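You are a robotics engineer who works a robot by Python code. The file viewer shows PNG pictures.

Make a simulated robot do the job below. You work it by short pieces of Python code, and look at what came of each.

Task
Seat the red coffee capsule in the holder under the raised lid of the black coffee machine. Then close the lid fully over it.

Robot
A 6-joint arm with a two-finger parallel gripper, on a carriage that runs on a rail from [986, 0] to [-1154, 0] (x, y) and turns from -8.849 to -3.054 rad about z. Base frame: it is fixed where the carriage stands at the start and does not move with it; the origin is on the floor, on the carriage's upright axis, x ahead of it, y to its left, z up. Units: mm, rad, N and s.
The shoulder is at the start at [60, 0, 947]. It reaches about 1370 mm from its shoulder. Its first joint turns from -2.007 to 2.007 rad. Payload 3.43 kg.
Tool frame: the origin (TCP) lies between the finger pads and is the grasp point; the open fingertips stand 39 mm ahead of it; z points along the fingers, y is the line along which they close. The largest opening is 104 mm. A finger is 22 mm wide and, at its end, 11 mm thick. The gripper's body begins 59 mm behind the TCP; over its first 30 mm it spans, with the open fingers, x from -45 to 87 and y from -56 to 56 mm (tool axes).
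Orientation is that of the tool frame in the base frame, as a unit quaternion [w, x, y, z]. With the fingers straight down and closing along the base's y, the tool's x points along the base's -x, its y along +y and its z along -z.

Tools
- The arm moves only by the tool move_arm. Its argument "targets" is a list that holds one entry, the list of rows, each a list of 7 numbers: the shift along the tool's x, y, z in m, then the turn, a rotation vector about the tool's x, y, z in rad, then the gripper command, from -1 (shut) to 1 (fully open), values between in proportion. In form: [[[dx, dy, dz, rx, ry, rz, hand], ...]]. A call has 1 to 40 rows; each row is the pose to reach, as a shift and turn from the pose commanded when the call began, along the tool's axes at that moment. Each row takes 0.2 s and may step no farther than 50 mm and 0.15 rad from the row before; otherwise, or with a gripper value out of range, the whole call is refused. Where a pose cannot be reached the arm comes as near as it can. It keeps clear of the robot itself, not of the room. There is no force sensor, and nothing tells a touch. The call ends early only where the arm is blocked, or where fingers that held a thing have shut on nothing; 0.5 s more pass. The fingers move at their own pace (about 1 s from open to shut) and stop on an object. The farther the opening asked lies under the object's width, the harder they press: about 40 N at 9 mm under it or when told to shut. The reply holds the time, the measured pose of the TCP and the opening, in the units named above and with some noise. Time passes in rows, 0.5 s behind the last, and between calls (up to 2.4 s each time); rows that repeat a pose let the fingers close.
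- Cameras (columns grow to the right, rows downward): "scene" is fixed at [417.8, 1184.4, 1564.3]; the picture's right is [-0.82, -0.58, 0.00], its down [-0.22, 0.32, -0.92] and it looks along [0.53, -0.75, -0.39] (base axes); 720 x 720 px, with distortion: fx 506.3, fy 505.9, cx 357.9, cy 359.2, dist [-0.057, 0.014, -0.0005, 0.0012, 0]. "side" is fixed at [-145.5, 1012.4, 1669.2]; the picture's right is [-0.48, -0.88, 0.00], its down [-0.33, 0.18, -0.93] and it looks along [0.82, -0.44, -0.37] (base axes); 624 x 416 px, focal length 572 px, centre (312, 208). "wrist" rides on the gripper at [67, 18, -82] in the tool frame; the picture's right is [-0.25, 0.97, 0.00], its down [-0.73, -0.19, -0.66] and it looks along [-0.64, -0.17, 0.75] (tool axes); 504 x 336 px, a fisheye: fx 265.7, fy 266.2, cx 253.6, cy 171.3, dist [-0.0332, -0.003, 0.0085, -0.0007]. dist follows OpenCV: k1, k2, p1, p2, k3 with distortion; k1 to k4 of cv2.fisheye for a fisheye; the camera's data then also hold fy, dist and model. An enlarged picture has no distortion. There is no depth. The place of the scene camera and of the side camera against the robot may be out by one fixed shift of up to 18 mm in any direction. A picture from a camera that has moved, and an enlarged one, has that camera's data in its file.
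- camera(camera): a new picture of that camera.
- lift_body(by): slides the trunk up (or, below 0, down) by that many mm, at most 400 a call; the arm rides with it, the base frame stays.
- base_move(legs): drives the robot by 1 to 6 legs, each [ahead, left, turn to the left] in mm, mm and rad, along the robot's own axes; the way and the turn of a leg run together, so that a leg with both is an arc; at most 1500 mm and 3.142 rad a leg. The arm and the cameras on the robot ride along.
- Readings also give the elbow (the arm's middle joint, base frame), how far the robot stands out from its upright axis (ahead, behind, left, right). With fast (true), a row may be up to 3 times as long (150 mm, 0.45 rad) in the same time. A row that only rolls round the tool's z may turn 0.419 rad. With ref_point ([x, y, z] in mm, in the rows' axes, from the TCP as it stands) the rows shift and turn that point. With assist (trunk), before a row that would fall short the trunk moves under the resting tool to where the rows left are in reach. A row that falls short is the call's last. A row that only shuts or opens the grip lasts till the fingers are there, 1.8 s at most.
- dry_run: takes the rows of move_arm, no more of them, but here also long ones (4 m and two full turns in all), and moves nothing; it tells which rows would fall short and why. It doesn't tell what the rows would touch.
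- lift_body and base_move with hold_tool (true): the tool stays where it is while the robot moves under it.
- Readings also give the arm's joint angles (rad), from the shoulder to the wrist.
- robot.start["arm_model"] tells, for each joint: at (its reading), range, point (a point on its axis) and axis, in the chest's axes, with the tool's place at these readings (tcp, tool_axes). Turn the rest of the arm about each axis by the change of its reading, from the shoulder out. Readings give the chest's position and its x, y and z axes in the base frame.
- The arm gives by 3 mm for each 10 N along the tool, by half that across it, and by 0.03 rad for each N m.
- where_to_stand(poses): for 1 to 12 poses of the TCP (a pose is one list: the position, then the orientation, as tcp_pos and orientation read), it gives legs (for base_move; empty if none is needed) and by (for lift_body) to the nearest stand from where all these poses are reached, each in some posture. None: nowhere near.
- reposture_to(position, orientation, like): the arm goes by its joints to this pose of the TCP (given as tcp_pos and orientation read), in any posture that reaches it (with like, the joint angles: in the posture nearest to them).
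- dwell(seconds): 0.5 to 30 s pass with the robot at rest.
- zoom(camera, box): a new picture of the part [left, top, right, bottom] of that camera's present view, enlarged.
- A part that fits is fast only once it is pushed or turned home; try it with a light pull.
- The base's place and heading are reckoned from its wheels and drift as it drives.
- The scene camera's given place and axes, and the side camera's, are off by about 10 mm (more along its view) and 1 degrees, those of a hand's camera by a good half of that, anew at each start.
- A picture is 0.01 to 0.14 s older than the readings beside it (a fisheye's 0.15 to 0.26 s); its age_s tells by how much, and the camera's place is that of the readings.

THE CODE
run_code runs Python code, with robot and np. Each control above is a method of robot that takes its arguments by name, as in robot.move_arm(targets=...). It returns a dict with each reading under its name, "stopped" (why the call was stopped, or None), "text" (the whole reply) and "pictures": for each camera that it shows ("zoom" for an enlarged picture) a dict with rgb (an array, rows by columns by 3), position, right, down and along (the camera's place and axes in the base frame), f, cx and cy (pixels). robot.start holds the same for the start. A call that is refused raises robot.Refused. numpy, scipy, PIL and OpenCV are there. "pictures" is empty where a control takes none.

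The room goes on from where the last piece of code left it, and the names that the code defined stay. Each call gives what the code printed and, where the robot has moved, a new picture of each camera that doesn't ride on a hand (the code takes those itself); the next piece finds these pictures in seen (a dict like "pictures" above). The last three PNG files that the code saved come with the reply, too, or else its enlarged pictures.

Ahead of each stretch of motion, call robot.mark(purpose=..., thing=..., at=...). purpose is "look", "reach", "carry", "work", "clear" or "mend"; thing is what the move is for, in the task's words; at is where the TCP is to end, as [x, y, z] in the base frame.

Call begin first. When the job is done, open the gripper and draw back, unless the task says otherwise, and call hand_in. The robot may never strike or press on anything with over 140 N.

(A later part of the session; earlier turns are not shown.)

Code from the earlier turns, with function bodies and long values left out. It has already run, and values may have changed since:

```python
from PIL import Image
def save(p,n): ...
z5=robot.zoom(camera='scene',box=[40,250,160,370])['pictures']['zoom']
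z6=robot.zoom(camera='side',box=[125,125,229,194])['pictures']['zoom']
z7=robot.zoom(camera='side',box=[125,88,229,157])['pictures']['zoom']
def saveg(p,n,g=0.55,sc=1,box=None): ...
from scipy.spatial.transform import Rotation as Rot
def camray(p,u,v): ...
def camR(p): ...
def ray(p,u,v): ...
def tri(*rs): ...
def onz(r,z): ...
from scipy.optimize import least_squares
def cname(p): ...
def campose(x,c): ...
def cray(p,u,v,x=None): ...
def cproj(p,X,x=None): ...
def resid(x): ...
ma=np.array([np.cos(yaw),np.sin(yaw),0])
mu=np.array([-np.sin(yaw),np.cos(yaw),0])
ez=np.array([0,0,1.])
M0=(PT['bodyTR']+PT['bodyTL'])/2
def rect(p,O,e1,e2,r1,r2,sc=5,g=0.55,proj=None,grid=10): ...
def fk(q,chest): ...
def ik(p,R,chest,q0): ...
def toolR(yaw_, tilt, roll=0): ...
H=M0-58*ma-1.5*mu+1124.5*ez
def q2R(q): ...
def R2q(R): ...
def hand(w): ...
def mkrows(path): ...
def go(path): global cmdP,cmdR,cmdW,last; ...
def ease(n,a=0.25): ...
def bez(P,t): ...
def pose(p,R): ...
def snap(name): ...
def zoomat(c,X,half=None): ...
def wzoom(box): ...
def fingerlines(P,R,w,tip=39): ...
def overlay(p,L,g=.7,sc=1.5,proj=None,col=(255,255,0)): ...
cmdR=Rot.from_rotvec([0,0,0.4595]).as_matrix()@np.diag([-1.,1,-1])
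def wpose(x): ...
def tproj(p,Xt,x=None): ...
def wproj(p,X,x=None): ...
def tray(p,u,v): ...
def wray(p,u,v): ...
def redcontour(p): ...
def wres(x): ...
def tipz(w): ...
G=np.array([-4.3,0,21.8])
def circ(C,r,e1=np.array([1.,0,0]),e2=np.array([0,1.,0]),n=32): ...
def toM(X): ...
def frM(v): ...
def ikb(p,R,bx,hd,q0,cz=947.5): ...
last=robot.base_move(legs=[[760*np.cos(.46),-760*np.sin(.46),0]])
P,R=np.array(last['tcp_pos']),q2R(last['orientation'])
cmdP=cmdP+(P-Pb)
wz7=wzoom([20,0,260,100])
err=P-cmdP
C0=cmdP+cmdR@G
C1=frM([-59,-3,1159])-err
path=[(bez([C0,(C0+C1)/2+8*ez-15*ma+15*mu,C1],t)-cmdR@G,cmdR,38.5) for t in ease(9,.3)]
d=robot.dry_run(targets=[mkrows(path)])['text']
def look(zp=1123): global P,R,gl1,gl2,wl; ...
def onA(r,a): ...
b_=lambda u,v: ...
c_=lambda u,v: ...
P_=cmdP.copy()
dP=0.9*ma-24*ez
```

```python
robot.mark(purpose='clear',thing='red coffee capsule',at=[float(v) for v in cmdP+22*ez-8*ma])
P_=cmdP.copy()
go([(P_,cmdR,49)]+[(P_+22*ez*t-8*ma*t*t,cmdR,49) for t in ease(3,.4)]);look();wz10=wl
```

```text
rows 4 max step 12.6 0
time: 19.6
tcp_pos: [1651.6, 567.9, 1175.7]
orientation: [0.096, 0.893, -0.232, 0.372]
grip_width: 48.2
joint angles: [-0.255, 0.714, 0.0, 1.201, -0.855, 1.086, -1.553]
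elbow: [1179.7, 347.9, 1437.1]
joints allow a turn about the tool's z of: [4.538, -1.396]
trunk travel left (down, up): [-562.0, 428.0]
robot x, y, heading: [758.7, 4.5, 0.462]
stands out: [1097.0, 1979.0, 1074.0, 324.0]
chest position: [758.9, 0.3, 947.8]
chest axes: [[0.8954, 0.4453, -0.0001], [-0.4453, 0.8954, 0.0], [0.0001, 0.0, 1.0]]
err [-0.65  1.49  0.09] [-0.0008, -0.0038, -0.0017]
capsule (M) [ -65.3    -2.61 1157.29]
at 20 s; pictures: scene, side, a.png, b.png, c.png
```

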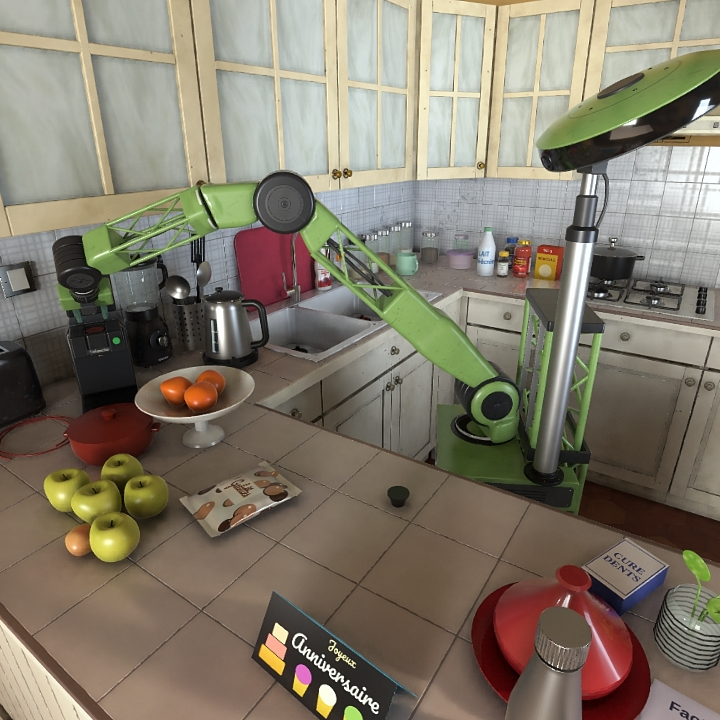

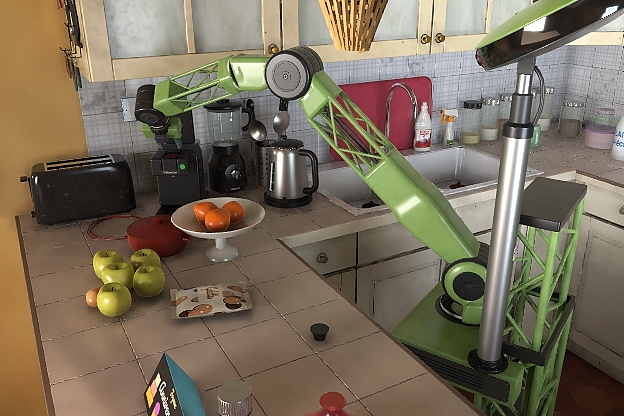

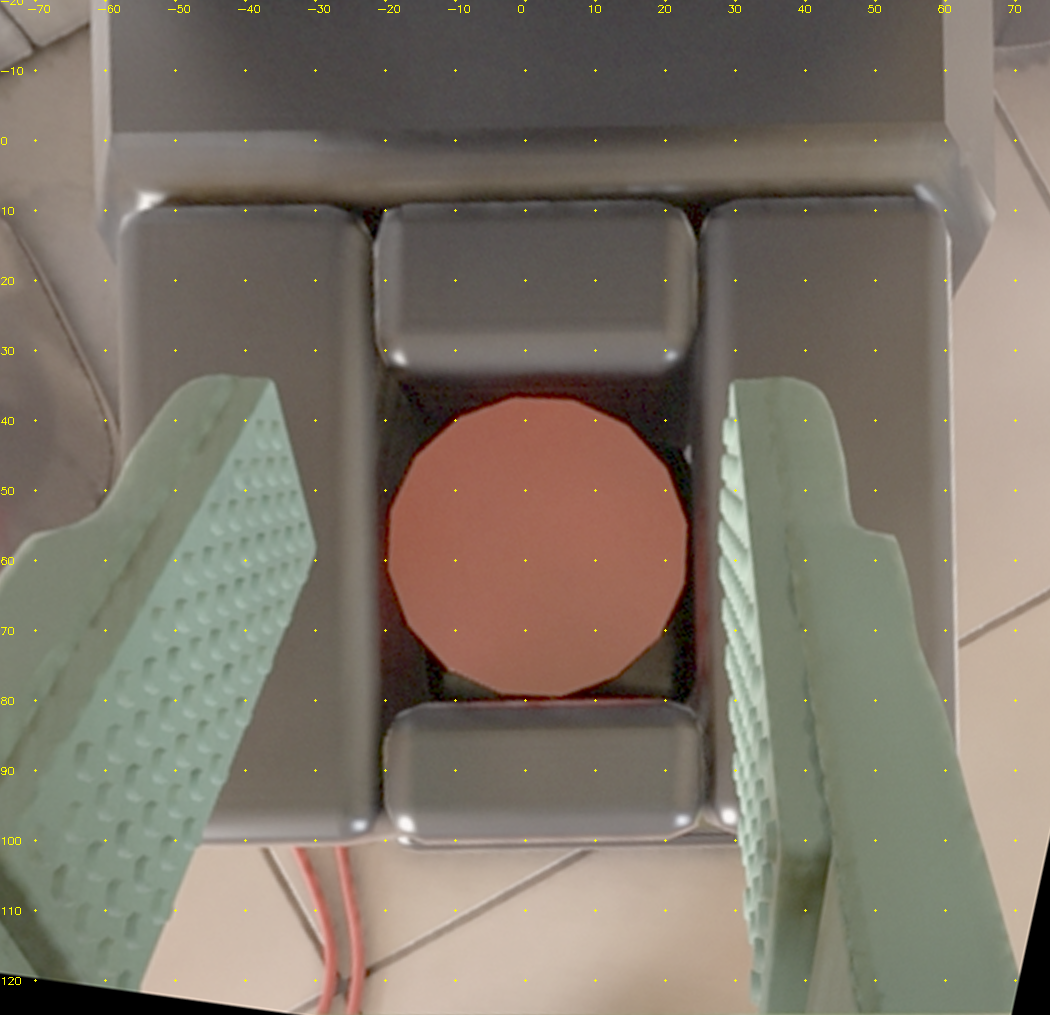

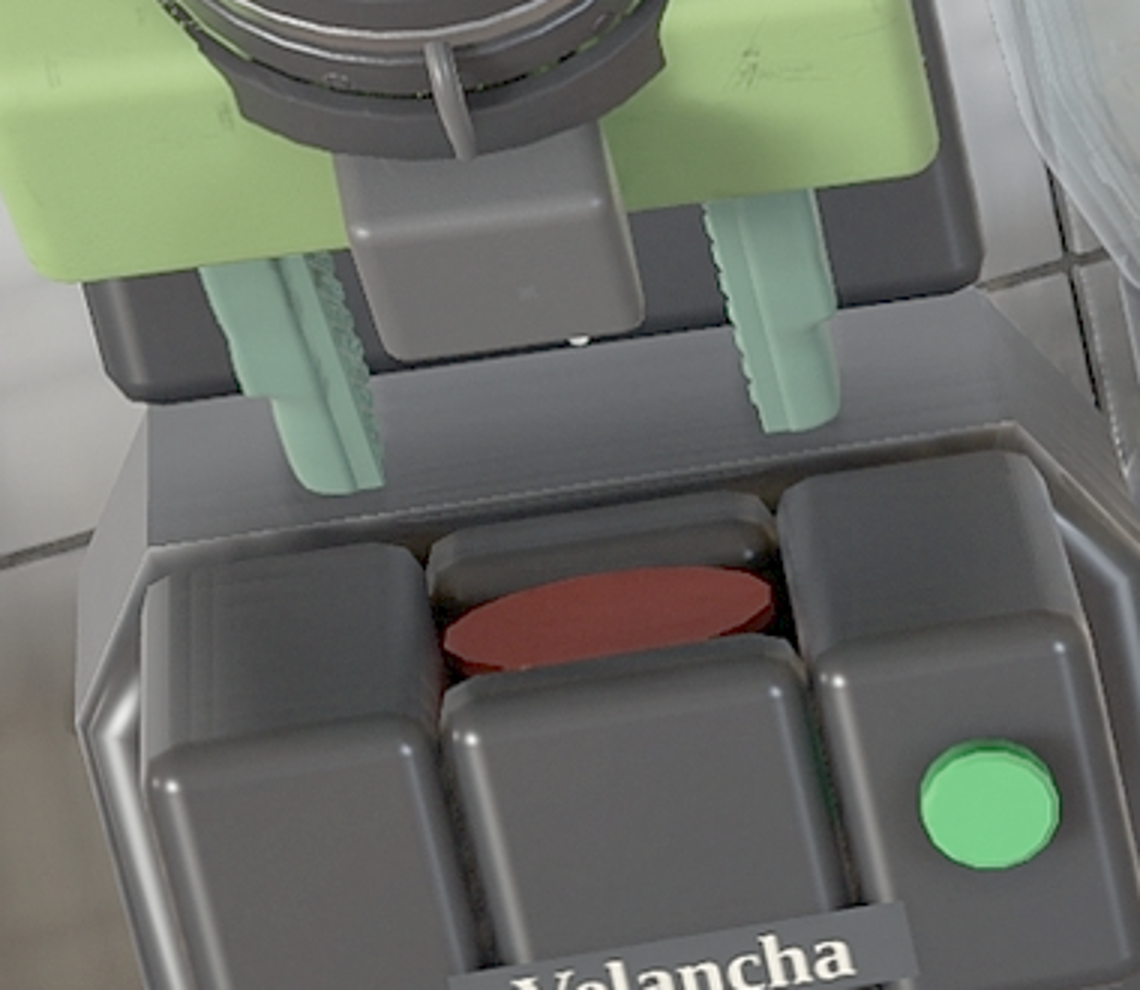

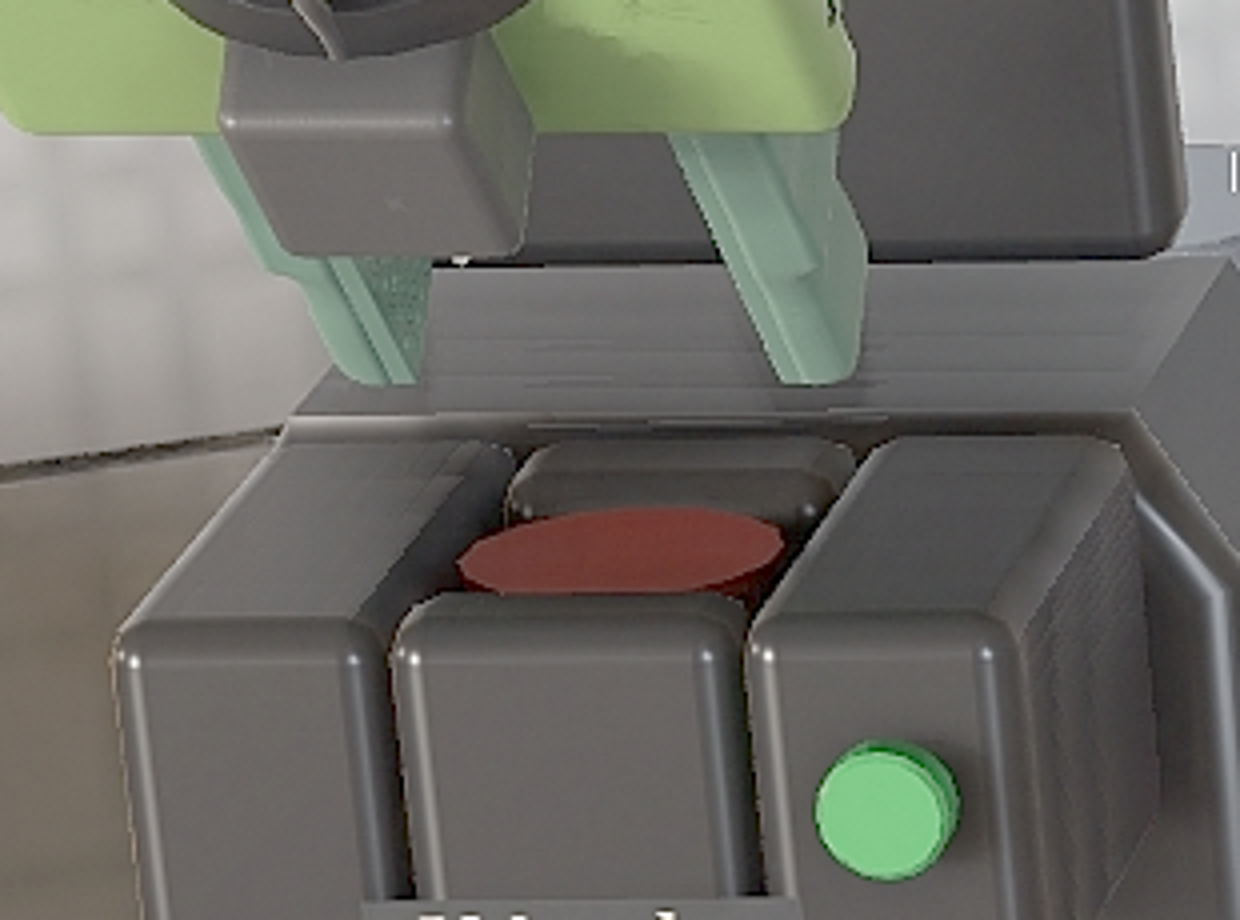

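```python
b_=lambda u,v:cray(gl1,u/3+180,v/3+230);c_=lambda u,v:cray(gl2,u/4+160,v/4+110)
print('cap top',onA(b_(607,618),-58),onA(c_(621,552),-58))
wz11=wzoom([90,0,370,60]);saveg(wz11,'a.png',g=.5,sc=2)
print({a:b for a,b in wz11.items() if a in('f','cx','cy')})
def onU(r,u):
    o,d=r;return toM(o+d*(u-(o-M0)@mu)/(d@mu))
for uv in ((0,76),(175,228),(523,523),(560,549)): print(onU(wray(wz7,uv[0]/2,uv[1]/2),58.5))
print(toM(onz(wray(wz7,797/2,397/2),1125)),toM(onz(cray(z6,865/2,222/2),1125)))
```

```text
cap top [ -58.     -0.37 1121.05] [ -58.      0.25 1121.6 ]
{'f': 343.0, 'cx': 307.2, 'cy': 489.4}
[  23.45   58.5  1246.47]
[  24.01   58.5  1226.88]
[  29.89   58.5  1150.71]
[  33.95   58.5  1136.24]
[  76.5   -58.87 1125.  ] [  79.74  -58.17 1125.  ]
at 20 s; pictures: a.png
```

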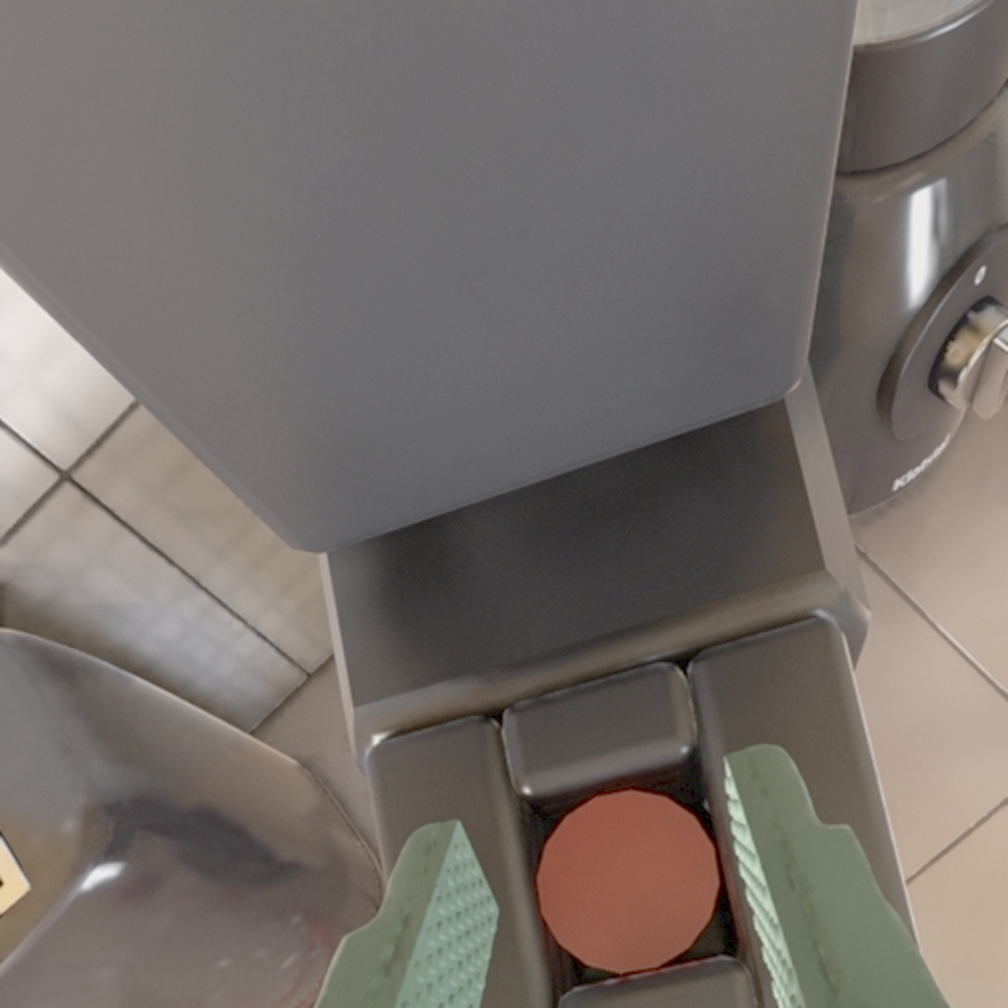

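```python
rr=4.5
edges=[('L',[wray(wz11,0,267/2),wray(wz11,292/2,543/2),wray(wz7,0,38),wray(wz7,523/2,523/2)]),
('R',[wray(wz11,855/2,0),wray(wz11,807/2,365/2)]),
('B',[wray(wz11,340/2,549/2),wray(wz11,785/2,398/2),wray(wz7,585/2,544/2),wray(wz7,780/2,459/2),cray(z5,190,404),cray(z5,445,369),cray(z7,440/2,670/2),cray(z7,820/2,667/2)])]
def lidres(x):
    a0,z0,b,u0,hw,dy=x;A=Rot.from_rotvec([0,0,dy]).apply(ma);U=np.cross(ez,A)
    er=np.cos(b)*ez-np.sin(b)*A;O=frM([a0,u0,z0]);r=[(hw-56.5)/.5,(dy-0.013)/0.004]
    for k,rs in edges:
        c,d={'L':(O+hw*U,er),'R':(O-hw*U,er),'B':(O,U)}[k]
        for o,v in rs:
            n=np.cross(v,d);n/=np.linalg.norm(n);r.append((abs(n@(o-c))-rr)/0.7)
    return r
res=least_squares(lidres,[36,1142,0.1,-2,55,0.013]);print(res.x,np.degrees(res.x[2]),res.fun)
for a in (18,22,26,30): print(a,onA(cray(z5,243,46),a+7),onA(cray(z7,570/2,116/2),a+7),onA(cray(z5,252,104),a+3),onA(cray(z7,576/2,208/2),a+3))
```

```text
[  34.52 1141.36    0.07   -0.55   55.72    0.01] 3.9689000950465325 [-1.55 -0.09  0.09 -1.69  0.11  0.21 -0.59 -0.56  0.22 -0.06  1.72  1.38 -0.82 -0.39 -0.85 -0.69]
18 [  25.     -0.39 1297.86] [  25.     -1.13 1297.75] [  21.      1.2  1272.88] [  21.     -1.27 1272.97]
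22 [  29.     -0.23 1297.18] [  29.     -0.13 1296.96] [  25.      1.36 1272.13] [  25.     -0.27 1272.14]
26 [  33.     -0.08 1296.49] [  33.      0.87 1296.18] [  29.      1.52 1271.37] [  29.      0.73 1271.3 ]
30 [  37.      0.07 1295.81] [  37.      1.88 1295.4 ] [  33.      1.68 1270.62] [  33.      1.74 1270.46]
at 20 s; pictures: none, as the robot has not moved
```

```python
def boxpts(x,y,z,st=4):
    g=[np.linspace(a,b,int(np.ceil((b-a)/st))+1) for a,b in (x,y,z)];X=np.stack(np.meshgrid(*g,indexing='ij'),-1)
    m=np.ones(X.shape[:3],bool);m[1:-1,1:-1,1:-1]=False;return X[m]
def cylpts(r,z0,z1,n=36):
    return np.array([[r*np.cos(a),r*np.sin(a),z] for a in np.linspace(0,2*np.pi,n,endpoint=False) for z in np.linspace(z0,z1,6)])
def rnd(X,hx,hy,r=3):
    c=np.clip(X[:,:2],[-hx+r,-hy+r],[hx-r,hy-r]);d=X[:,:2]-c;n=np.linalg.norm(d,axis=1,keepdims=True)
    X=X.copy();X[:,:2]=c+d*np.minimum(1,r/np.maximum(n,1e-9));return X
FING=np.vstack([rnd(boxpts((-11,11),(-11,11),(-2,20),1.5),11,11),rnd(boxpts((-12.5,12.5),(-16.5,16.5),(-62,-2),1.5),12.5,16.5)])
rs=np.random.RandomState(0).randn(300,3);rs/=np.linalg.norm(rs,axis=1,keepdims=True)
BODY=np.vstack([boxpts((-25,25),(-56,56),(-114,-59),6),boxpts((-45,-25),(-17,17),(-110,-68),6),cylpts(37,-150,-105),cylpts(46,-178,-150),np.array([76,20,-100])+24*rs,boxpts((35,82),(8,22),(-132,-126),6)])
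dyaw=0.013;A_=Rot.from_rotvec([0,0,dyaw]).apply(ma);U_=np.cross(ez,A_)
HG=frM([40,-1.7,1134.5])
def lidax(phi):
    f=np.radians(phi);return -np.cos(f)*A_+np.sin(f)*ez,np.sin(f)*A_+np.cos(f)*ez
def toL(X,phi):
    er,en=lidax(phi);return (X-HG)@np.array([er,U_,en]).T
def sdbox(X,lo,hi):
    d=np.maximum(np.array(lo)-X,X-np.array(hi));return np.linalg.norm(np.maximum(d,0),axis=-1)+np.minimum(d.max(-1),0)
TAB=[[132,-30,-3],[162,30,8]];RF=137
def sdtab(X,phi): return sdbox(toL(X,phi),np.array(TAB[0])+2,np.array(TAB[1])-2)-2
def sdlid(X,phi): return sdbox(toL(X,phi),[2,-61,-9],[RF,61,54])
def sdmach(X):
    Y=(X-M0)@np.array([ma,mu,ez]).T
    return np.minimum.reduce([sdbox(Y,[-102,-63,1066],[0,60,1124]),sdbox(Y,[-8,-78,900],[170,75,1126]),sdbox(Y,[-112,-58,1088],[-100,-36,1112])])
def sdcab(X): return sdbox(X,[1612,-2000,1389],[2100,800,2500])
def sdcyl(X,c,r,top):
    d=np.stack([np.linalg.norm(X[:,:2]-c,axis=1)-r,X[:,2]-top],-1);return np.linalg.norm(np.maximum(d,0),axis=1)+np.minimum(d.max(1),0)
def sdoth(X): return np.minimum.reduce([sdcyl(X,[1860,303],85,1252),sdcyl(X,[1643,161],130,1145),sdcyl(X,[1332,526],145,1075)])
def check(p,R,w,phi,q):
    q,e,fr=ikb(p,R,758.8,.4615,q)
    F=FING.copy();F[:,1]+=np.sign(F[:,1])*w/2;F[:,2]+=tipz(w)-20
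    F=p+F@R.T;B=p+BODY@R.T
    c,ax=fr[5];e1=np.cross(ax,ez);e1/=np.linalg.norm(e1);W=c+cylpts(43,-50,50)@np.array([e1,np.cross(ax,e1),ax])
    FA=np.array([c+(fr[4][0]-c)*t for t in np.linspace(.15,1.4,12)])
    B=np.vstack([B,W]);Al=np.vstack([F,B])
    return q,np.array([sdtab(F,phi).min(),sdlid(F,phi).min(),min(sdlid(B,phi).min(),sdtab(B,phi).min()),sdmach(Al).min(),min(sdcab(Al).min(),sdcab(FA).min()-58),sdoth(Al).min()])
def contact_pose(R,phi,utip,gapface=6,gap=0):
    er,en=lidax(phi);F=FING@R.T
    p=HG+er*(RF+gapface-(F@er).min())+U_*(utip-(R[:,2]*20)@U_)
    n=80.
    for i in range(200):
        d=sdtab(p+en*n+F,phi).min()
        if d<0.05 or n<-60:break
        n-=d
    X=p+en*n+F;k=sdtab(X,phi).argmin()
    return p+en*(n+gap),toL(X[k],phi),FING[k]
qn=np.array(last['joint angles'])
def sm(t): t=np.clip(t,0,1);return t*t*(3-2*t)
def lidR(phi):
    t=sm((80-phi)/72);return toolR(14-34*t,88-16*t,50*(1-sm((72-phi)/64)))
def lidU(phi): return -22+20*sm((75-phi)/60)
q=np.array([-.06,.57,0,1.5,-2.4,.5,.3])
print('phi | tab lidF lidB mach cab other')
for phi in (85,80,75,70,65,60,50,40,30,20,10,0):
    R=lidR(phi);p,cl,cf=contact_pose(R,phi,lidU(phi));q,c=check(p,R,0,phi,q);print(phi,toM(p).round(0),c.round(0),cl.round(0),cf.round(0),q[[0,4,5,6]])
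```

```text
phi | tab lidF lidB mach cab other
85 [  48.  -37. 1298.] [  0.   6.  22. 116.  28. 109.] [161. -29.   7.] [-12.  -8.  -6.] [-0.04 -2.64  0.57  0.45]
80 [  33.  -37. 1298.] [  0.   6.  24. 115.  29. 124.] [161. -29.   8.] [-12.  -6.  -5.] [-0.06 -2.63  0.58  0.44]
75 [  18.  -37. 1296.] [  0.   6.  27. 114.  30. 136.] [160. -29.   7.] [-12.  -4.  -5.] [-0.08 -2.59  0.6   0.41]
70 [   4.  -37. 1294.] [  0.   6.  30. 115.  32. 148.] [161. -29.   7.] [-12.  -3.  -5.] [-0.1  -2.52  0.62  0.36]
65 [ -10.  -35. 1291.] [  0.   6.  32. 116.  32. 160.] [160. -29.   8.] [-12.   0.  -5.] [-0.12 -2.42  0.63  0.25]
60 [ -24.  -33. 1288.] [  0.   6.  35. 114.  32. 167.] [161. -29.   7.] [-12.   3.  -6.] [-0.15 -2.3   0.66  0.11]
50 [ -49.  -27. 1277.] [  0.   6.  42. 111.  38. 166.] [160. -28.   8.] [-12.   9.  -6.] [-0.2  -2.04  0.73 -0.23]
40 [ -73.  -20. 1260.] [  0.   6.  49. 105.  52. 161.] [161. -28.   8.] [-12.  15.  -5.] [-0.26 -1.82  0.83 -0.57]
30 [ -94.  -14. 1236.] [  0.   6.  53.  95.  66. 149.] [162. -23.   7.] [-12.  15.  -2.] [-0.3  -1.65  0.94 -0.84]
20 [-108.  -10. 1209.] [  0.   6.  57.  68.  82. 128.] [159. -13.   8.] [-11.   8.   4.] [-0.32 -1.55  1.01 -1.02]
10 [-119.   -8. 1185.] [ -0.   6.  61.  44. 101. 107.] [148.   6.   8.] [-11.  -8.  20.] [-0.34 -1.52  1.05 -1.08]
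0 [-126.   -9. 1159.] [  0.   6.  66.  20. 126.  82.] [152.   4.   8.] [-11.  -7.  20.] [-0.35 -1.54  1.06 -1.03]
at 20 s; pictures: none, as the robot has not moved
```

```python
Rh=lidR(85);Ph,_,_=contact_pose(Rh,85,lidU(85),gapface=7,gap=7)
dR=Rot.from_matrix(cmdR.T@Rh).as_rotvec();print(np.linalg.norm(dR))
def appr(t):
    tr=1-(1-t)**1.5
    return (bez([cmdP,frM([-75,-35,1235]),Ph-75*Rh[:,2]+6*ez-8*U_,Ph],t),cmdR@Rot.from_rotvec(dR*tr).as_matrix(),49*max(0,1-t*2))
q=qn
for t in np.linspace(0,1,21):
    p,R,w=appr(t);q,c=check(p,R,w,85,q);print(round(t,2),toM(p).round(0),c.round(0),q[[0,4,5,6]])
path=[appr(t) for t in ease(16,.25)]
print(robot.dry_run(targets=[mkrows(path)])['text'])
```

```text
1.1234710121745577
0.0 [ -76.   -4. 1176.] [124.  76.  93.  23.  48. 157.] [-0.25 -0.85  1.09 -1.56]
0.05 [ -76.   -8. 1185.] [116.  75.  96.  31.  55. 158.] [-0.25 -0.89  1.   -1.49]
0.1 [ -74.  -14. 1194.] [108.  72.  99.  40.  51. 160.] [-0.24 -0.95  0.91 -1.41]
0.15 [ -71.  -19. 1203.] [ 98.  69. 101.  49.  47. 163.] [-0.24 -1.01  0.84 -1.32]
0.2 [ -68.  -25. 1212.] [ 88.  65. 102.  58.  43. 166.] [-0.23 -1.09  0.76 -1.23]
0.25 [ -63.  -30. 1221.] [ 79.  60. 104.  68.  39. 171.] [-0.22 -1.17  0.7  -1.13]
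0.3 [ -58.  -36. 1230.] [ 70.  54. 106.  78.  36. 175.] [-0.2  -1.27  0.64 -1.02]
0.35 [ -52.  -41. 1239.] [ 61.  48. 103.  89.  33. 180.] [-0.19 -1.39  0.59 -0.89]
0.4 [ -46.  -46. 1247.] [ 53.  42.  99.  99.  31. 180.] [-0.18 -1.51  0.55 -0.76]
0.45 [ -39.  -50. 1255.] [ 45.  35.  96. 108.  28. 174.] [-0.16 -1.65  0.52 -0.61]
0.5 [ -31.  -54. 1263.] [ 39.  28.  93. 117.  25. 168.] [-0.15 -1.79  0.5  -0.46]
0.55 [ -24.  -57. 1270.] [ 32.  19.  90. 124.  23. 160.] [-0.13 -1.93  0.49 -0.31]
0.6 [ -15.  -60. 1277.] [ 26.  11.  86. 129.  21. 152.] [-0.12 -2.07  0.48 -0.17]
0.65 [  -7.  -61. 1283.] [ 20.   6.  81. 129.  20. 145.] [-0.1  -2.19  0.49 -0.03]
0.7 [   2.  -62. 1288.] [ 15.   3.  75. 128.  20. 138.] [-0.09 -2.3   0.5   0.08]
0.75 [  10.  -61. 1292.] [  9.   4.  68. 127.  20. 132.] [-0.08 -2.4   0.51  0.19]
0.8 [  19.  -59. 1296.] [  3.   7.  60. 125.  21. 126.] [-0.07 -2.48  0.53  0.27]
0.85 [  28.  -56. 1298.] [  1.   8.  51. 124.  23. 120.] [-0.06 -2.55  0.54  0.34]
0.9 [  37.  -51. 1300.] [  4.   9.  41. 122.  23. 116.] [-0.05 -2.6   0.55  0.4 ]
0.95 [  45.  -45. 1300.] [  5.   8.  30. 120.  25. 112.] [-0.04 -2.63  0.56  0.44]
1.0 [  54.  -37. 1299.] [  4.   7.  18. 117.  27. 104.] [-0.04 -2.65  0.56  0.45]
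rows 16 max step 19.5 0.125
every row is in reach
at 20 s; pictures: scene, side
```

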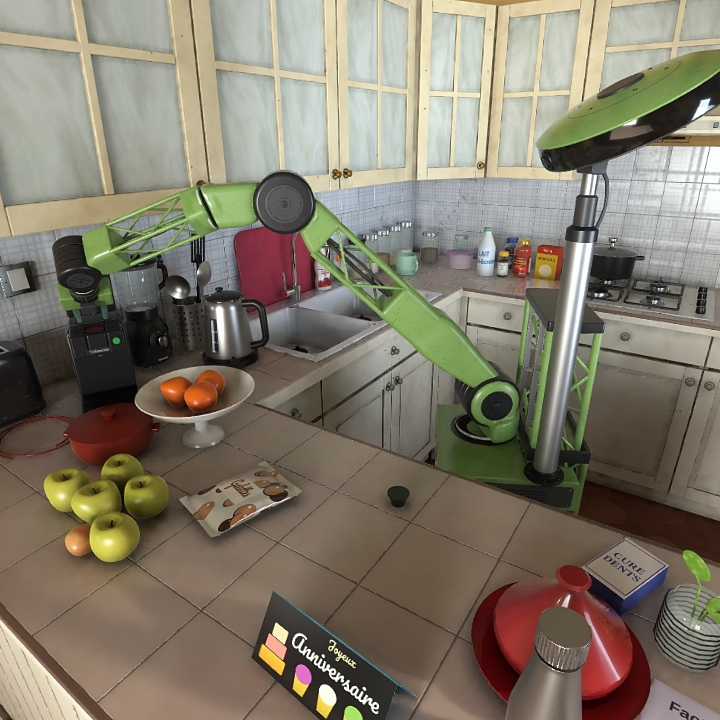

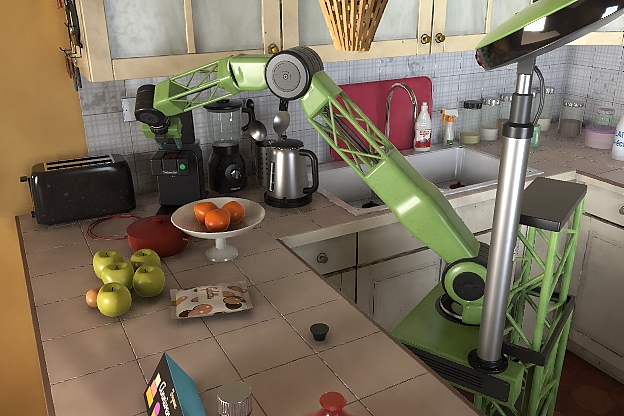

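```python
Ph,_,_=contact_pose(Rh,85,lidU(85)-2,gapface=8,gap=9)
Pstart,Rstart=cmdP.copy(),cmdR.copy()
def appr(t):
    tr=1-(1-min(1,t/0.85))**1.5
    return (bez([Pstart,frM([-90,-25,1235]),frM([-55,-80,1305]),frM([10,-90,1304]),Ph],t),Rstart@Rot.from_rotvec(dR*tr).as_matrix(),49*max(0,1-t*2.5))
q=qn
for t in np.linspace(0,1,21):
    p,R,w=appr(t);q,c=check(p,R,w,85,q);print(round(t,2),toM(p).round(0),c.round(0),q[[0,4,5,6]])
```

```text
0.0 [ -76.   -4. 1176.] [124.  76.  93.  23.  48. 157.] [-0.25 -0.85  1.09 -1.56]
0.05 [ -78.   -8. 1188.] [116.  77.  99.  34.  53. 159.] [-0.25 -0.9   0.99 -1.47]
0.1 [ -79.  -14. 1200.] [107.  77. 106.  46.  48. 161.] [-0.25 -0.97  0.89 -1.38]
0.15 [ -78.  -20. 1212.] [ 98.  75. 111.  58.  42. 164.] [-0.24 -1.05  0.81 -1.28]
0.2 [ -76.  -26. 1223.] [ 89.  73. 115.  70.  39. 168.] [-0.23 -1.14  0.73 -1.16]
0.25 [ -73.  -33. 1234.] [ 82.  69. 120.  83.  36. 173.] [-0.22 -1.25  0.66 -1.03]
0.3 [ -69.  -39. 1245.] [ 75.  65. 119.  95.  35. 178.] [-0.21 -1.38  0.61 -0.89]
0.35 [ -63.  -46. 1255.] [ 68.  59. 117. 108.  33. 183.] [-0.2  -1.53  0.56 -0.73]
0.4 [ -57.  -52. 1264.] [ 63.  54. 114. 119.  32. 188.] [-0.18 -1.69  0.53 -0.55]
0.45 [ -50.  -57. 1272.] [ 57.  46. 112. 128.  30. 185.] [-0.17 -1.85  0.51 -0.38]
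0.5 [ -42.  -61. 1279.] [ 50.  38. 108. 133.  28. 177.] [-0.15 -2.02  0.51 -0.21]
0.55 [ -34.  -65. 1285.] [ 44.  31. 105. 135.  26. 169.] [-0.13 -2.17  0.51 -0.05]
0.6 [ -25.  -68. 1290.] [ 39.  25.  99. 137.  24. 161.] [-0.12 -2.3   0.53  0.09]
0.65 [ -15.  -69. 1294.] [ 34.  21.  93. 137.  22. 153.] [-0.1  -2.41  0.55  0.21]
0.7 [  -5.  -69. 1297.] [ 27.  15.  85. 133.  22. 145.] [-0.08 -2.5   0.57  0.31]
0.75 [   5.  -68. 1299.] [ 20.  14.  76. 130.  24. 137.] [-0.07 -2.57  0.59  0.39]
0.8 [  15.  -66. 1301.] [ 12.  14.  66. 127.  25. 130.] [-0.06 -2.63  0.6   0.44]
0.85 [  25.  -62. 1301.] [  8.  12.  56. 124.  25. 123.] [-0.05 -2.66  0.6   0.47]
0.9 [  34.  -56. 1301.] [  7.  11.  45. 123.  25. 117.] [-0.04 -2.66  0.59  0.47]
0.95 [  44.  -48. 1301.] [  7.   9.  33. 121.  25. 112.] [-0.04 -2.66  0.57  0.46]
1.0 [  52.  -39. 1300.] [  5.   8.  20. 118.  26. 105.] [-0.04 -2.65  0.56  0.46]
at 20 s; pictures: none, as the robot has not moved
```

```python
robot.mark(purpose='reach',thing='lid of the black coffee machine',at=[float(v) for v in Ph])
path=[appr(t*0.72) for t in ease(14,.25)]
d=robot.dry_run(targets=[mkrows(path)])['text'];print(d)
def boxlines(lo,hi,f):
    import itertools
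    C=list(itertools.product(*zip(lo,hi)));return [(f(a),f(b)) for a,b in itertools.combinations(C,2) if sum(x!=y for x,y in zip(a,b))==1]
def lidlines(phi,off=np.zeros(3)):
    er,en=lidax(phi);f=lambda c:HG+off+c[0]*er+c[1]*U_+c[2]*en
    return boxlines([RF,-30,TAB[0][2]],TAB[1],f)+boxlines([RF-135,-61,LN],[RF,61,LN+12],f)
LN=-9;COFF=-2*ma+2*mu
def look2(phi,box=[100,0,400,260]):
    global wl,gl1,gl2
    er,en=lidax(phi);X=HG+er*110
    gl1=zoomat('scene',X);gl2=zoomat('side',X,60);wl=wzoom(box)
    Image.fromarray(overlay(gl1,lidlines(phi,COFF),g=.55,sc=1.5)).save('a.png');Image.fromarray(overlay(gl2,lidlines(phi,COFF),g=.55,sc=2)).save('b.png');Image.fromarray(overlay(wl,lidlines(phi),g=.5,sc=2,proj=wproj)).save('c.png')
if d.startswith('every'):
    go(path);look2(85)
```

```text
rows 14 max step 18.4 0.121
every row is in reach
rows 14 max step 18.4 0.121
time: 22.8
tcp_pos: [1684.7, 474.3, 1299.4]
orientation: [-0.342, 0.702, -0.224, 0.584]
grip_width: 0.0
joint angles: [-0.082, 0.49, 0.0, 1.669, -2.531, 0.586, 0.34]
elbow: [1126.3, 216.9, 1536.0]
joints allow a turn about the tool's z of: [2.618, -3.316]
trunk travel left (down, up): [-562.0, 428.0]
robot x, y, heading: [758.7, 4.5, 0.462]
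stands out: [1063.0, 1978.0, 1074.0, 324.0]
chest position: [758.8, 0.3, 947.8]
chest axes: [[0.8954, 0.4453, 0.0], [-0.4453, 0.8954, 0.0], [0.0, 0.0, 1.0]]
err [-1.61  1.68  1.29] [-0.0017, -0.0071, -0.002]
at 23 s; pictures: scene, side, a.png, b.png, c.png
```

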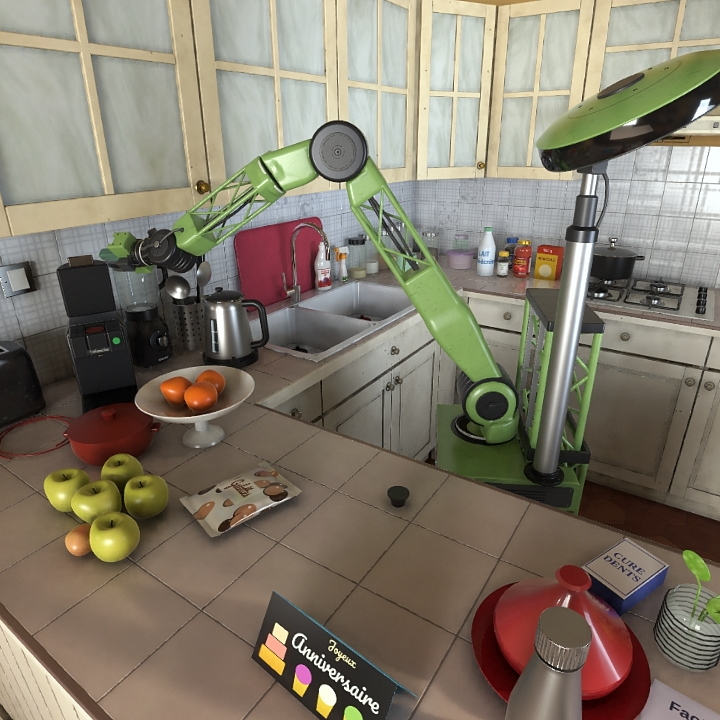

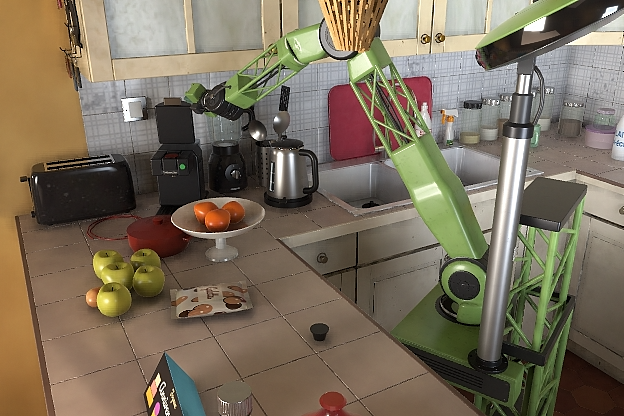

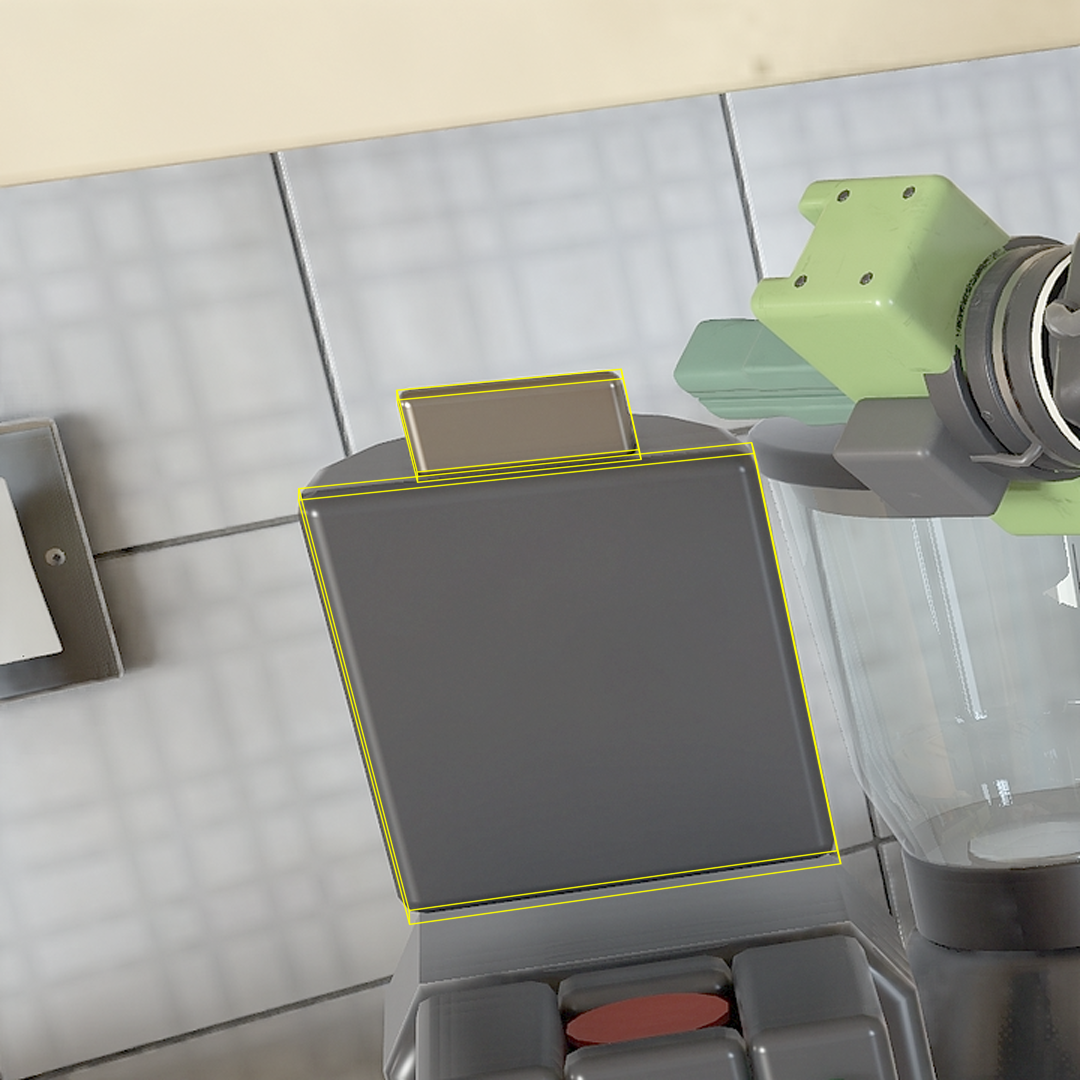

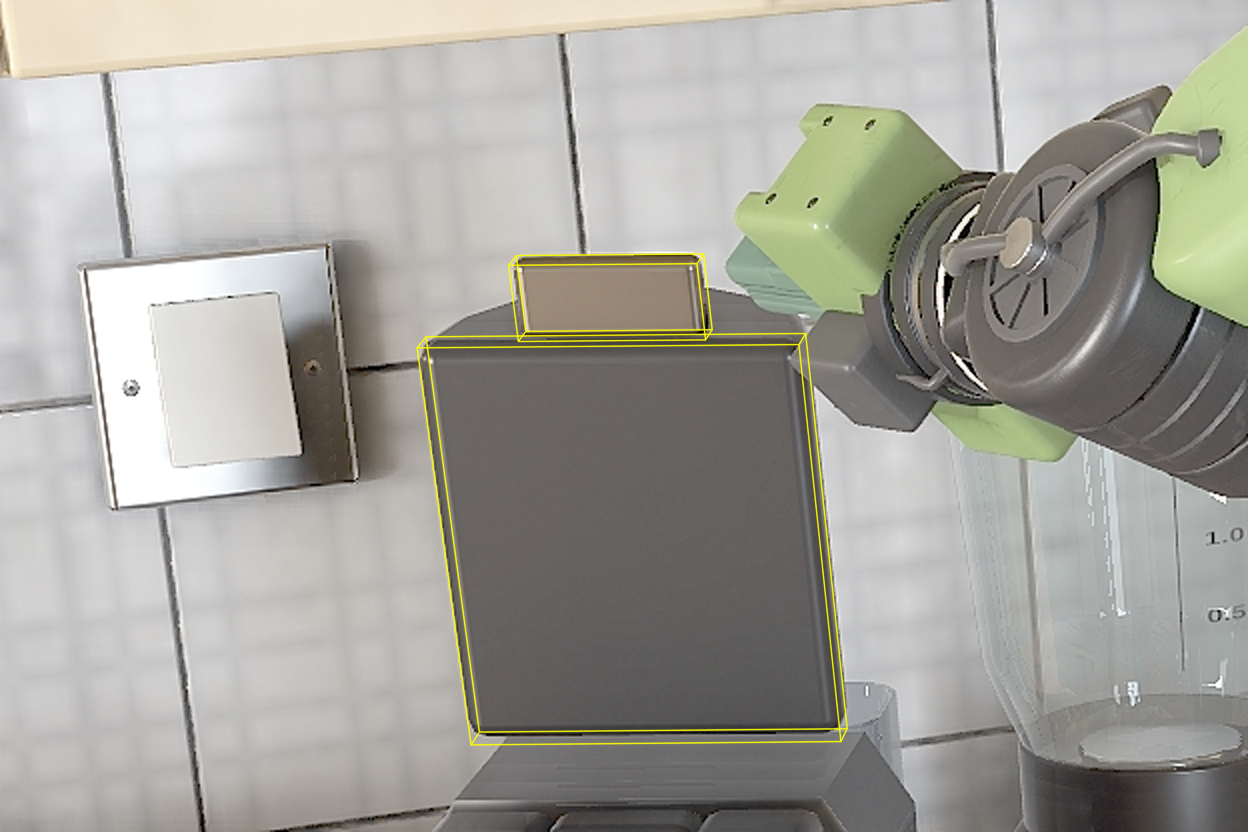

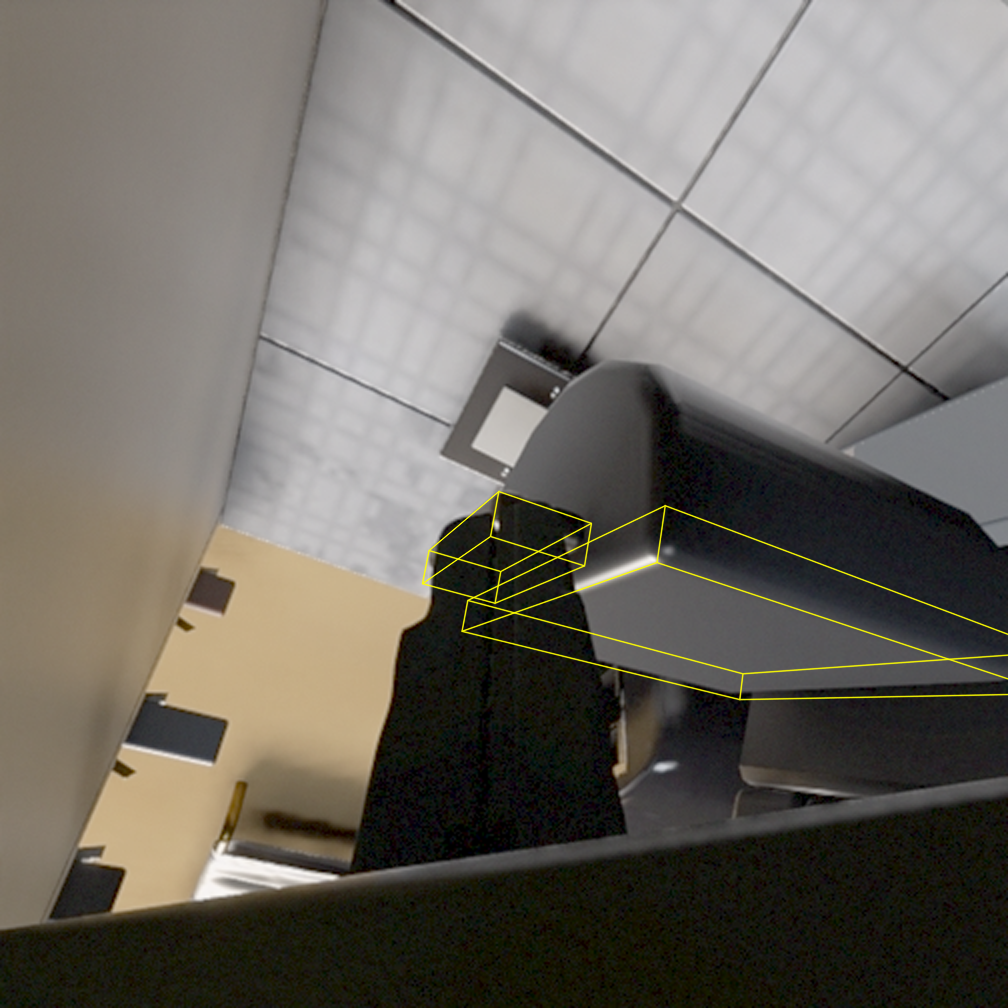

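```python
P,R=np.array(last['tcp_pos']),q2R(last['orientation'])
Image.fromarray(overlay(gl1,fingerlines(P+COFF,R,0,20),g=.55,sc=3)[500:1000,1100:1800]).save('a.png')
Image.fromarray(overlay(wl,fingerlines(P,R,0,20),g=.35,sc=4)[800:1400,700:1400]).save('b.png')
ERR=np.array([-1.2,1.3,0.7])
def cp(phi,**k):
    R=lidR(phi);return (contact_pose(R,phi,lidU(phi),**k)[0]-ERR,R,0)
pathA=[(appr(t)[0]-ERR,appr(t)[1],0) for t in 0.72+0.28*ease(6,.3)]
phis=85-38*ease(11,.25)
pathB=[cp(f) for f in phis]
q=np.array(last['joint angles'])
for (p,R,w),f in zip(pathA+pathB,[85]*6+list(phis)):
    q,c=check(p+ERR,R,w,f,q);print(round(f),toM(p).round(0),c.round(0),q[[0,4,5,6]])
print(robot.dry_run(targets=[mkrows(pathA+pathB+[cp(f) for f in np.arange(42,-3,-4)])])['text'])
```

```text
Traceback (most recent call last):
  File "code33", line 4, in <module>
    Image.fromarray(overlay(wl,fingerlines(P,R,0,20),g=.35,sc=4)[800:1400,700:1400]).save('b.png')
                    ~~~~~~~^^^^^^^^^^^^^^^^^^^^^^^^^^^^^^^^^^^^^
  File "code13", line 21, in overlay
    uv=(proj or cproj)(p,np.array([a,b]))*sc
       ~~~~~~~~~~~~~~~^^^^^^^^^^^^^^^^^^^
  File "code6", line 34, in cproj
    o,R=campose(XC if x is None else x,cname(p)); q=(np.array(X)-o)@R
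        ~~~~~~~^^^^^^^^^^^^^^^^^^^^^^^^^^^^^^^^^
  File "code6", line 30, in campose
    return P0[c]+x[i:i+3]+x[12:15], Rot.from_rotvec([0,0,x[15]]).as_matrix()@Rot.from_rotvec(x[i+3:i+6]).as_matrix()@Rroom[c]
           ~~^^^
KeyError: 'wrist'
at 23 s; pictures: a.png
```

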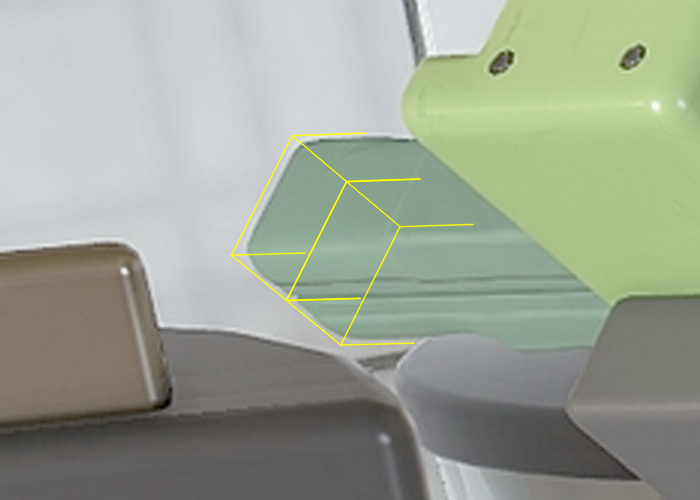

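```python
ERR=np.array([-1.2,1.3,0.7])
def cp(phi,**k):
    R=lidR(phi);return (contact_pose(R,phi,lidU(phi),**k)[0]-ERR,R,0)
pathA=[(appr(t)[0]-ERR,appr(t)[1],0) for t in 0.72+0.28*ease(6,.3)]
phis=85-38*ease(11,.25)
pathB=[cp(f) for f in phis]
q=np.array(last['joint angles'])
for (p,R,w),f in zip(pathA+pathB,[85]*6+list(phis)):
    q,c=check(p+ERR,R,w,f,q);print(round(f),toM(p).round(0),c.round(0),q[[0,4,5,6]])
print(robot.dry_run(targets=[mkrows(pathA+pathB+[cp(f) for f in np.arange(42,-3,-4)])])['text'])
```

```text
85 [   4.  -69. 1298.] [ 21.  13.  78. 130.  23. 139.] [-0.07 -2.56  0.58  0.37]
85 [  15.  -67. 1300.] [ 13.  14.  68. 127.  25. 131.] [-0.06 -2.62  0.6   0.44]
85 [  28.  -61. 1301.] [  7.  11.  54. 124.  25. 122.] [-0.05 -2.66  0.6   0.47]
85 [  41.  -53. 1301.] [  7.  10.  38. 122.  25. 114.] [-0.04 -2.66  0.58  0.47]
85 [  51.  -43. 1300.] [  6.   9.  25. 119.  25. 108.] [-0.04 -2.65  0.56  0.46]
85 [  54.  -40. 1300.] [  5.   8.  20. 118.  26. 105.] [-0.04 -2.65  0.56  0.46]
84 [  47.  -38. 1297.] [  0.   6.  23. 116.  28. 112.] [-0.05 -2.64  0.57  0.45]
82 [  39.  -38. 1297.] [  0.   6.  24. 116.  28. 119.] [-0.05 -2.63  0.58  0.44]
78 [  27.  -38. 1296.] [  0.   6.  26. 115.  29. 130.] [-0.07 -2.61  0.59  0.43]
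73 [  14.  -38. 1294.] [  0.   6.  28. 114.  31. 141.] [-0.08 -2.56  0.61  0.39]
68 [   0.  -37. 1292.] [  0.   6.  30. 116.  32. 152.] [-0.11 -2.48  0.62  0.32]
64 [ -12.  -35. 1290.] [  0.   6.  33. 115.  32. 163.] [-0.13 -2.39  0.64  0.22]
59 [ -24.  -33. 1286.] [  0.   6.  35. 114.  32. 166.] [-0.15 -2.27  0.66  0.08]
54 [ -36.  -31. 1282.] [  0.   6.  39. 113.  34. 166.] [-0.18 -2.15  0.69 -0.08]
50 [ -47.  -28. 1277.] [  0.   6.  42. 111.  38. 166.] [-0.2  -2.05  0.73 -0.22]
48 [ -53.  -26. 1273.] [  0.   6.  45. 110.  41. 165.] [-0.22 -1.99  0.75 -0.31]
47 [ -55.  -26. 1272.] [  0.   6.  46. 109.  42. 165.] [-0.22 -1.97  0.76 -0.34]
rows 29 max step 15.4 0.112
every row is in reach
at 23 s; pictures: scene, side
```

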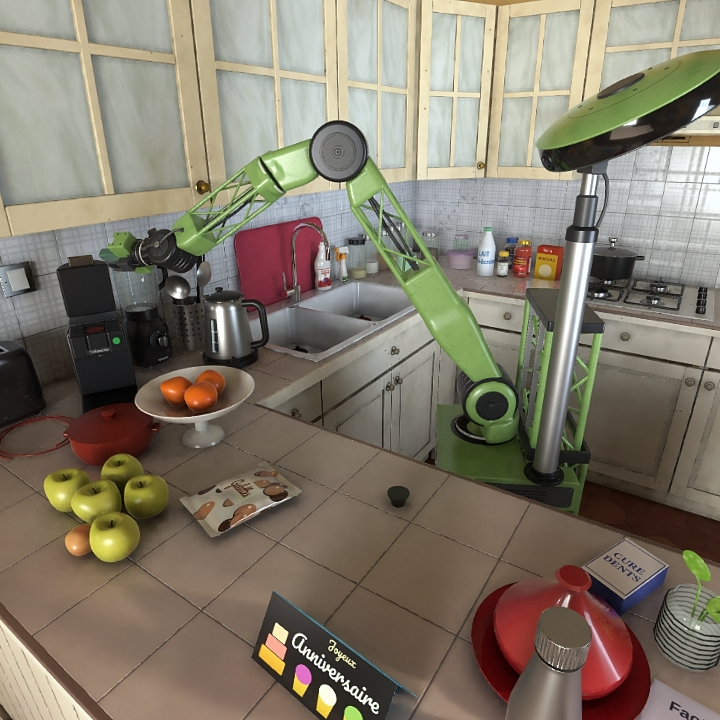

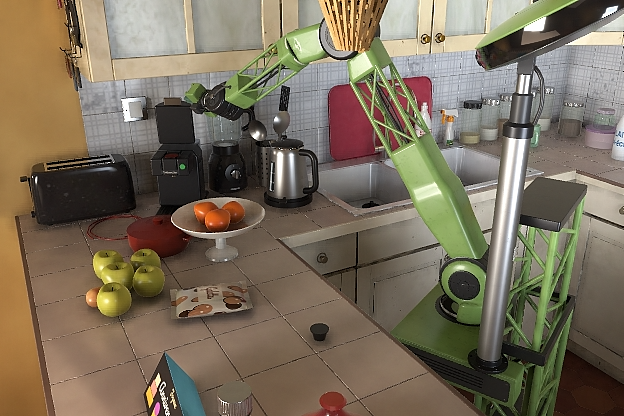

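```python
go(pathA)
if last['stopped'] is None and np.linalg.norm(np.array(last['tcp_pos'])-cmdP)<4:
    robot.mark(purpose='work',thing='lid of the black coffee machine',at=[float(v) for v in cp(0)[0]])
    go([cp(f) for f in 86-26*ease(9,.25)])
look2(60)
```

```text
rows 6 max step 15.4 0.034
time: 24.4
tcp_pos: [1748.5, 473.9, 1301.3]
orientation: [-0.368, 0.684, -0.221, 0.59]
grip_width: 0.0
joint angles: [-0.037, 0.567, 0.0, 1.545, -2.649, 0.564, 0.454]
elbow: [1172.7, 221.7, 1503.8]
joints allow a turn about the tool's z of: [2.443, -3.491]
trunk travel left (down, up): [-562.0, 428.0]
robot x, y, heading: [758.7, 4.5, 0.462]
stands out: [1120.0, 1978.0, 1074.0, 325.0]
chest position: [758.7, 0.3, 947.8]
chest axes: [[0.8954, 0.4453, 0.0001], [-0.4453, 0.8954, 0.0], [-0.0001, 0.0, 1.0]]
err [-0.7   2.11  1.65] [-0.002, -0.0023, 0.0009]
rows 9 max step 11.4 0.043
time: 26.4
tcp_pos: [1682.9, 514.0, 1287.7]
orientation: [-0.304, 0.697, -0.24, 0.604]
grip_width: 0.0
joint angles: [-0.145, 0.536, 0.0, 1.611, -2.307, 0.658, 0.122]
elbow: [1133.4, 248.1, 1515.1]
joints allow a turn about the tool's z of: [2.793, -3.142]
trunk travel left (down, up): [-562.0, 428.0]
robot x, y, heading: [758.7, 4.5, 0.462]
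stands out: [1081.0, 1978.0, 1074.0, 325.0]
chest position: [758.7, 0.2, 947.8]
chest axes: [[0.8954, 0.4454, 0.0001], [-0.4454, 0.8954, 0.0001], [-0.0001, -0.0001, 1.0]]
err [-2.63  0.28  0.78] [0.0059, -0.0006, 0.0018]
at 26 s; pictures: scene, side, a.png, b.png, c.png
```

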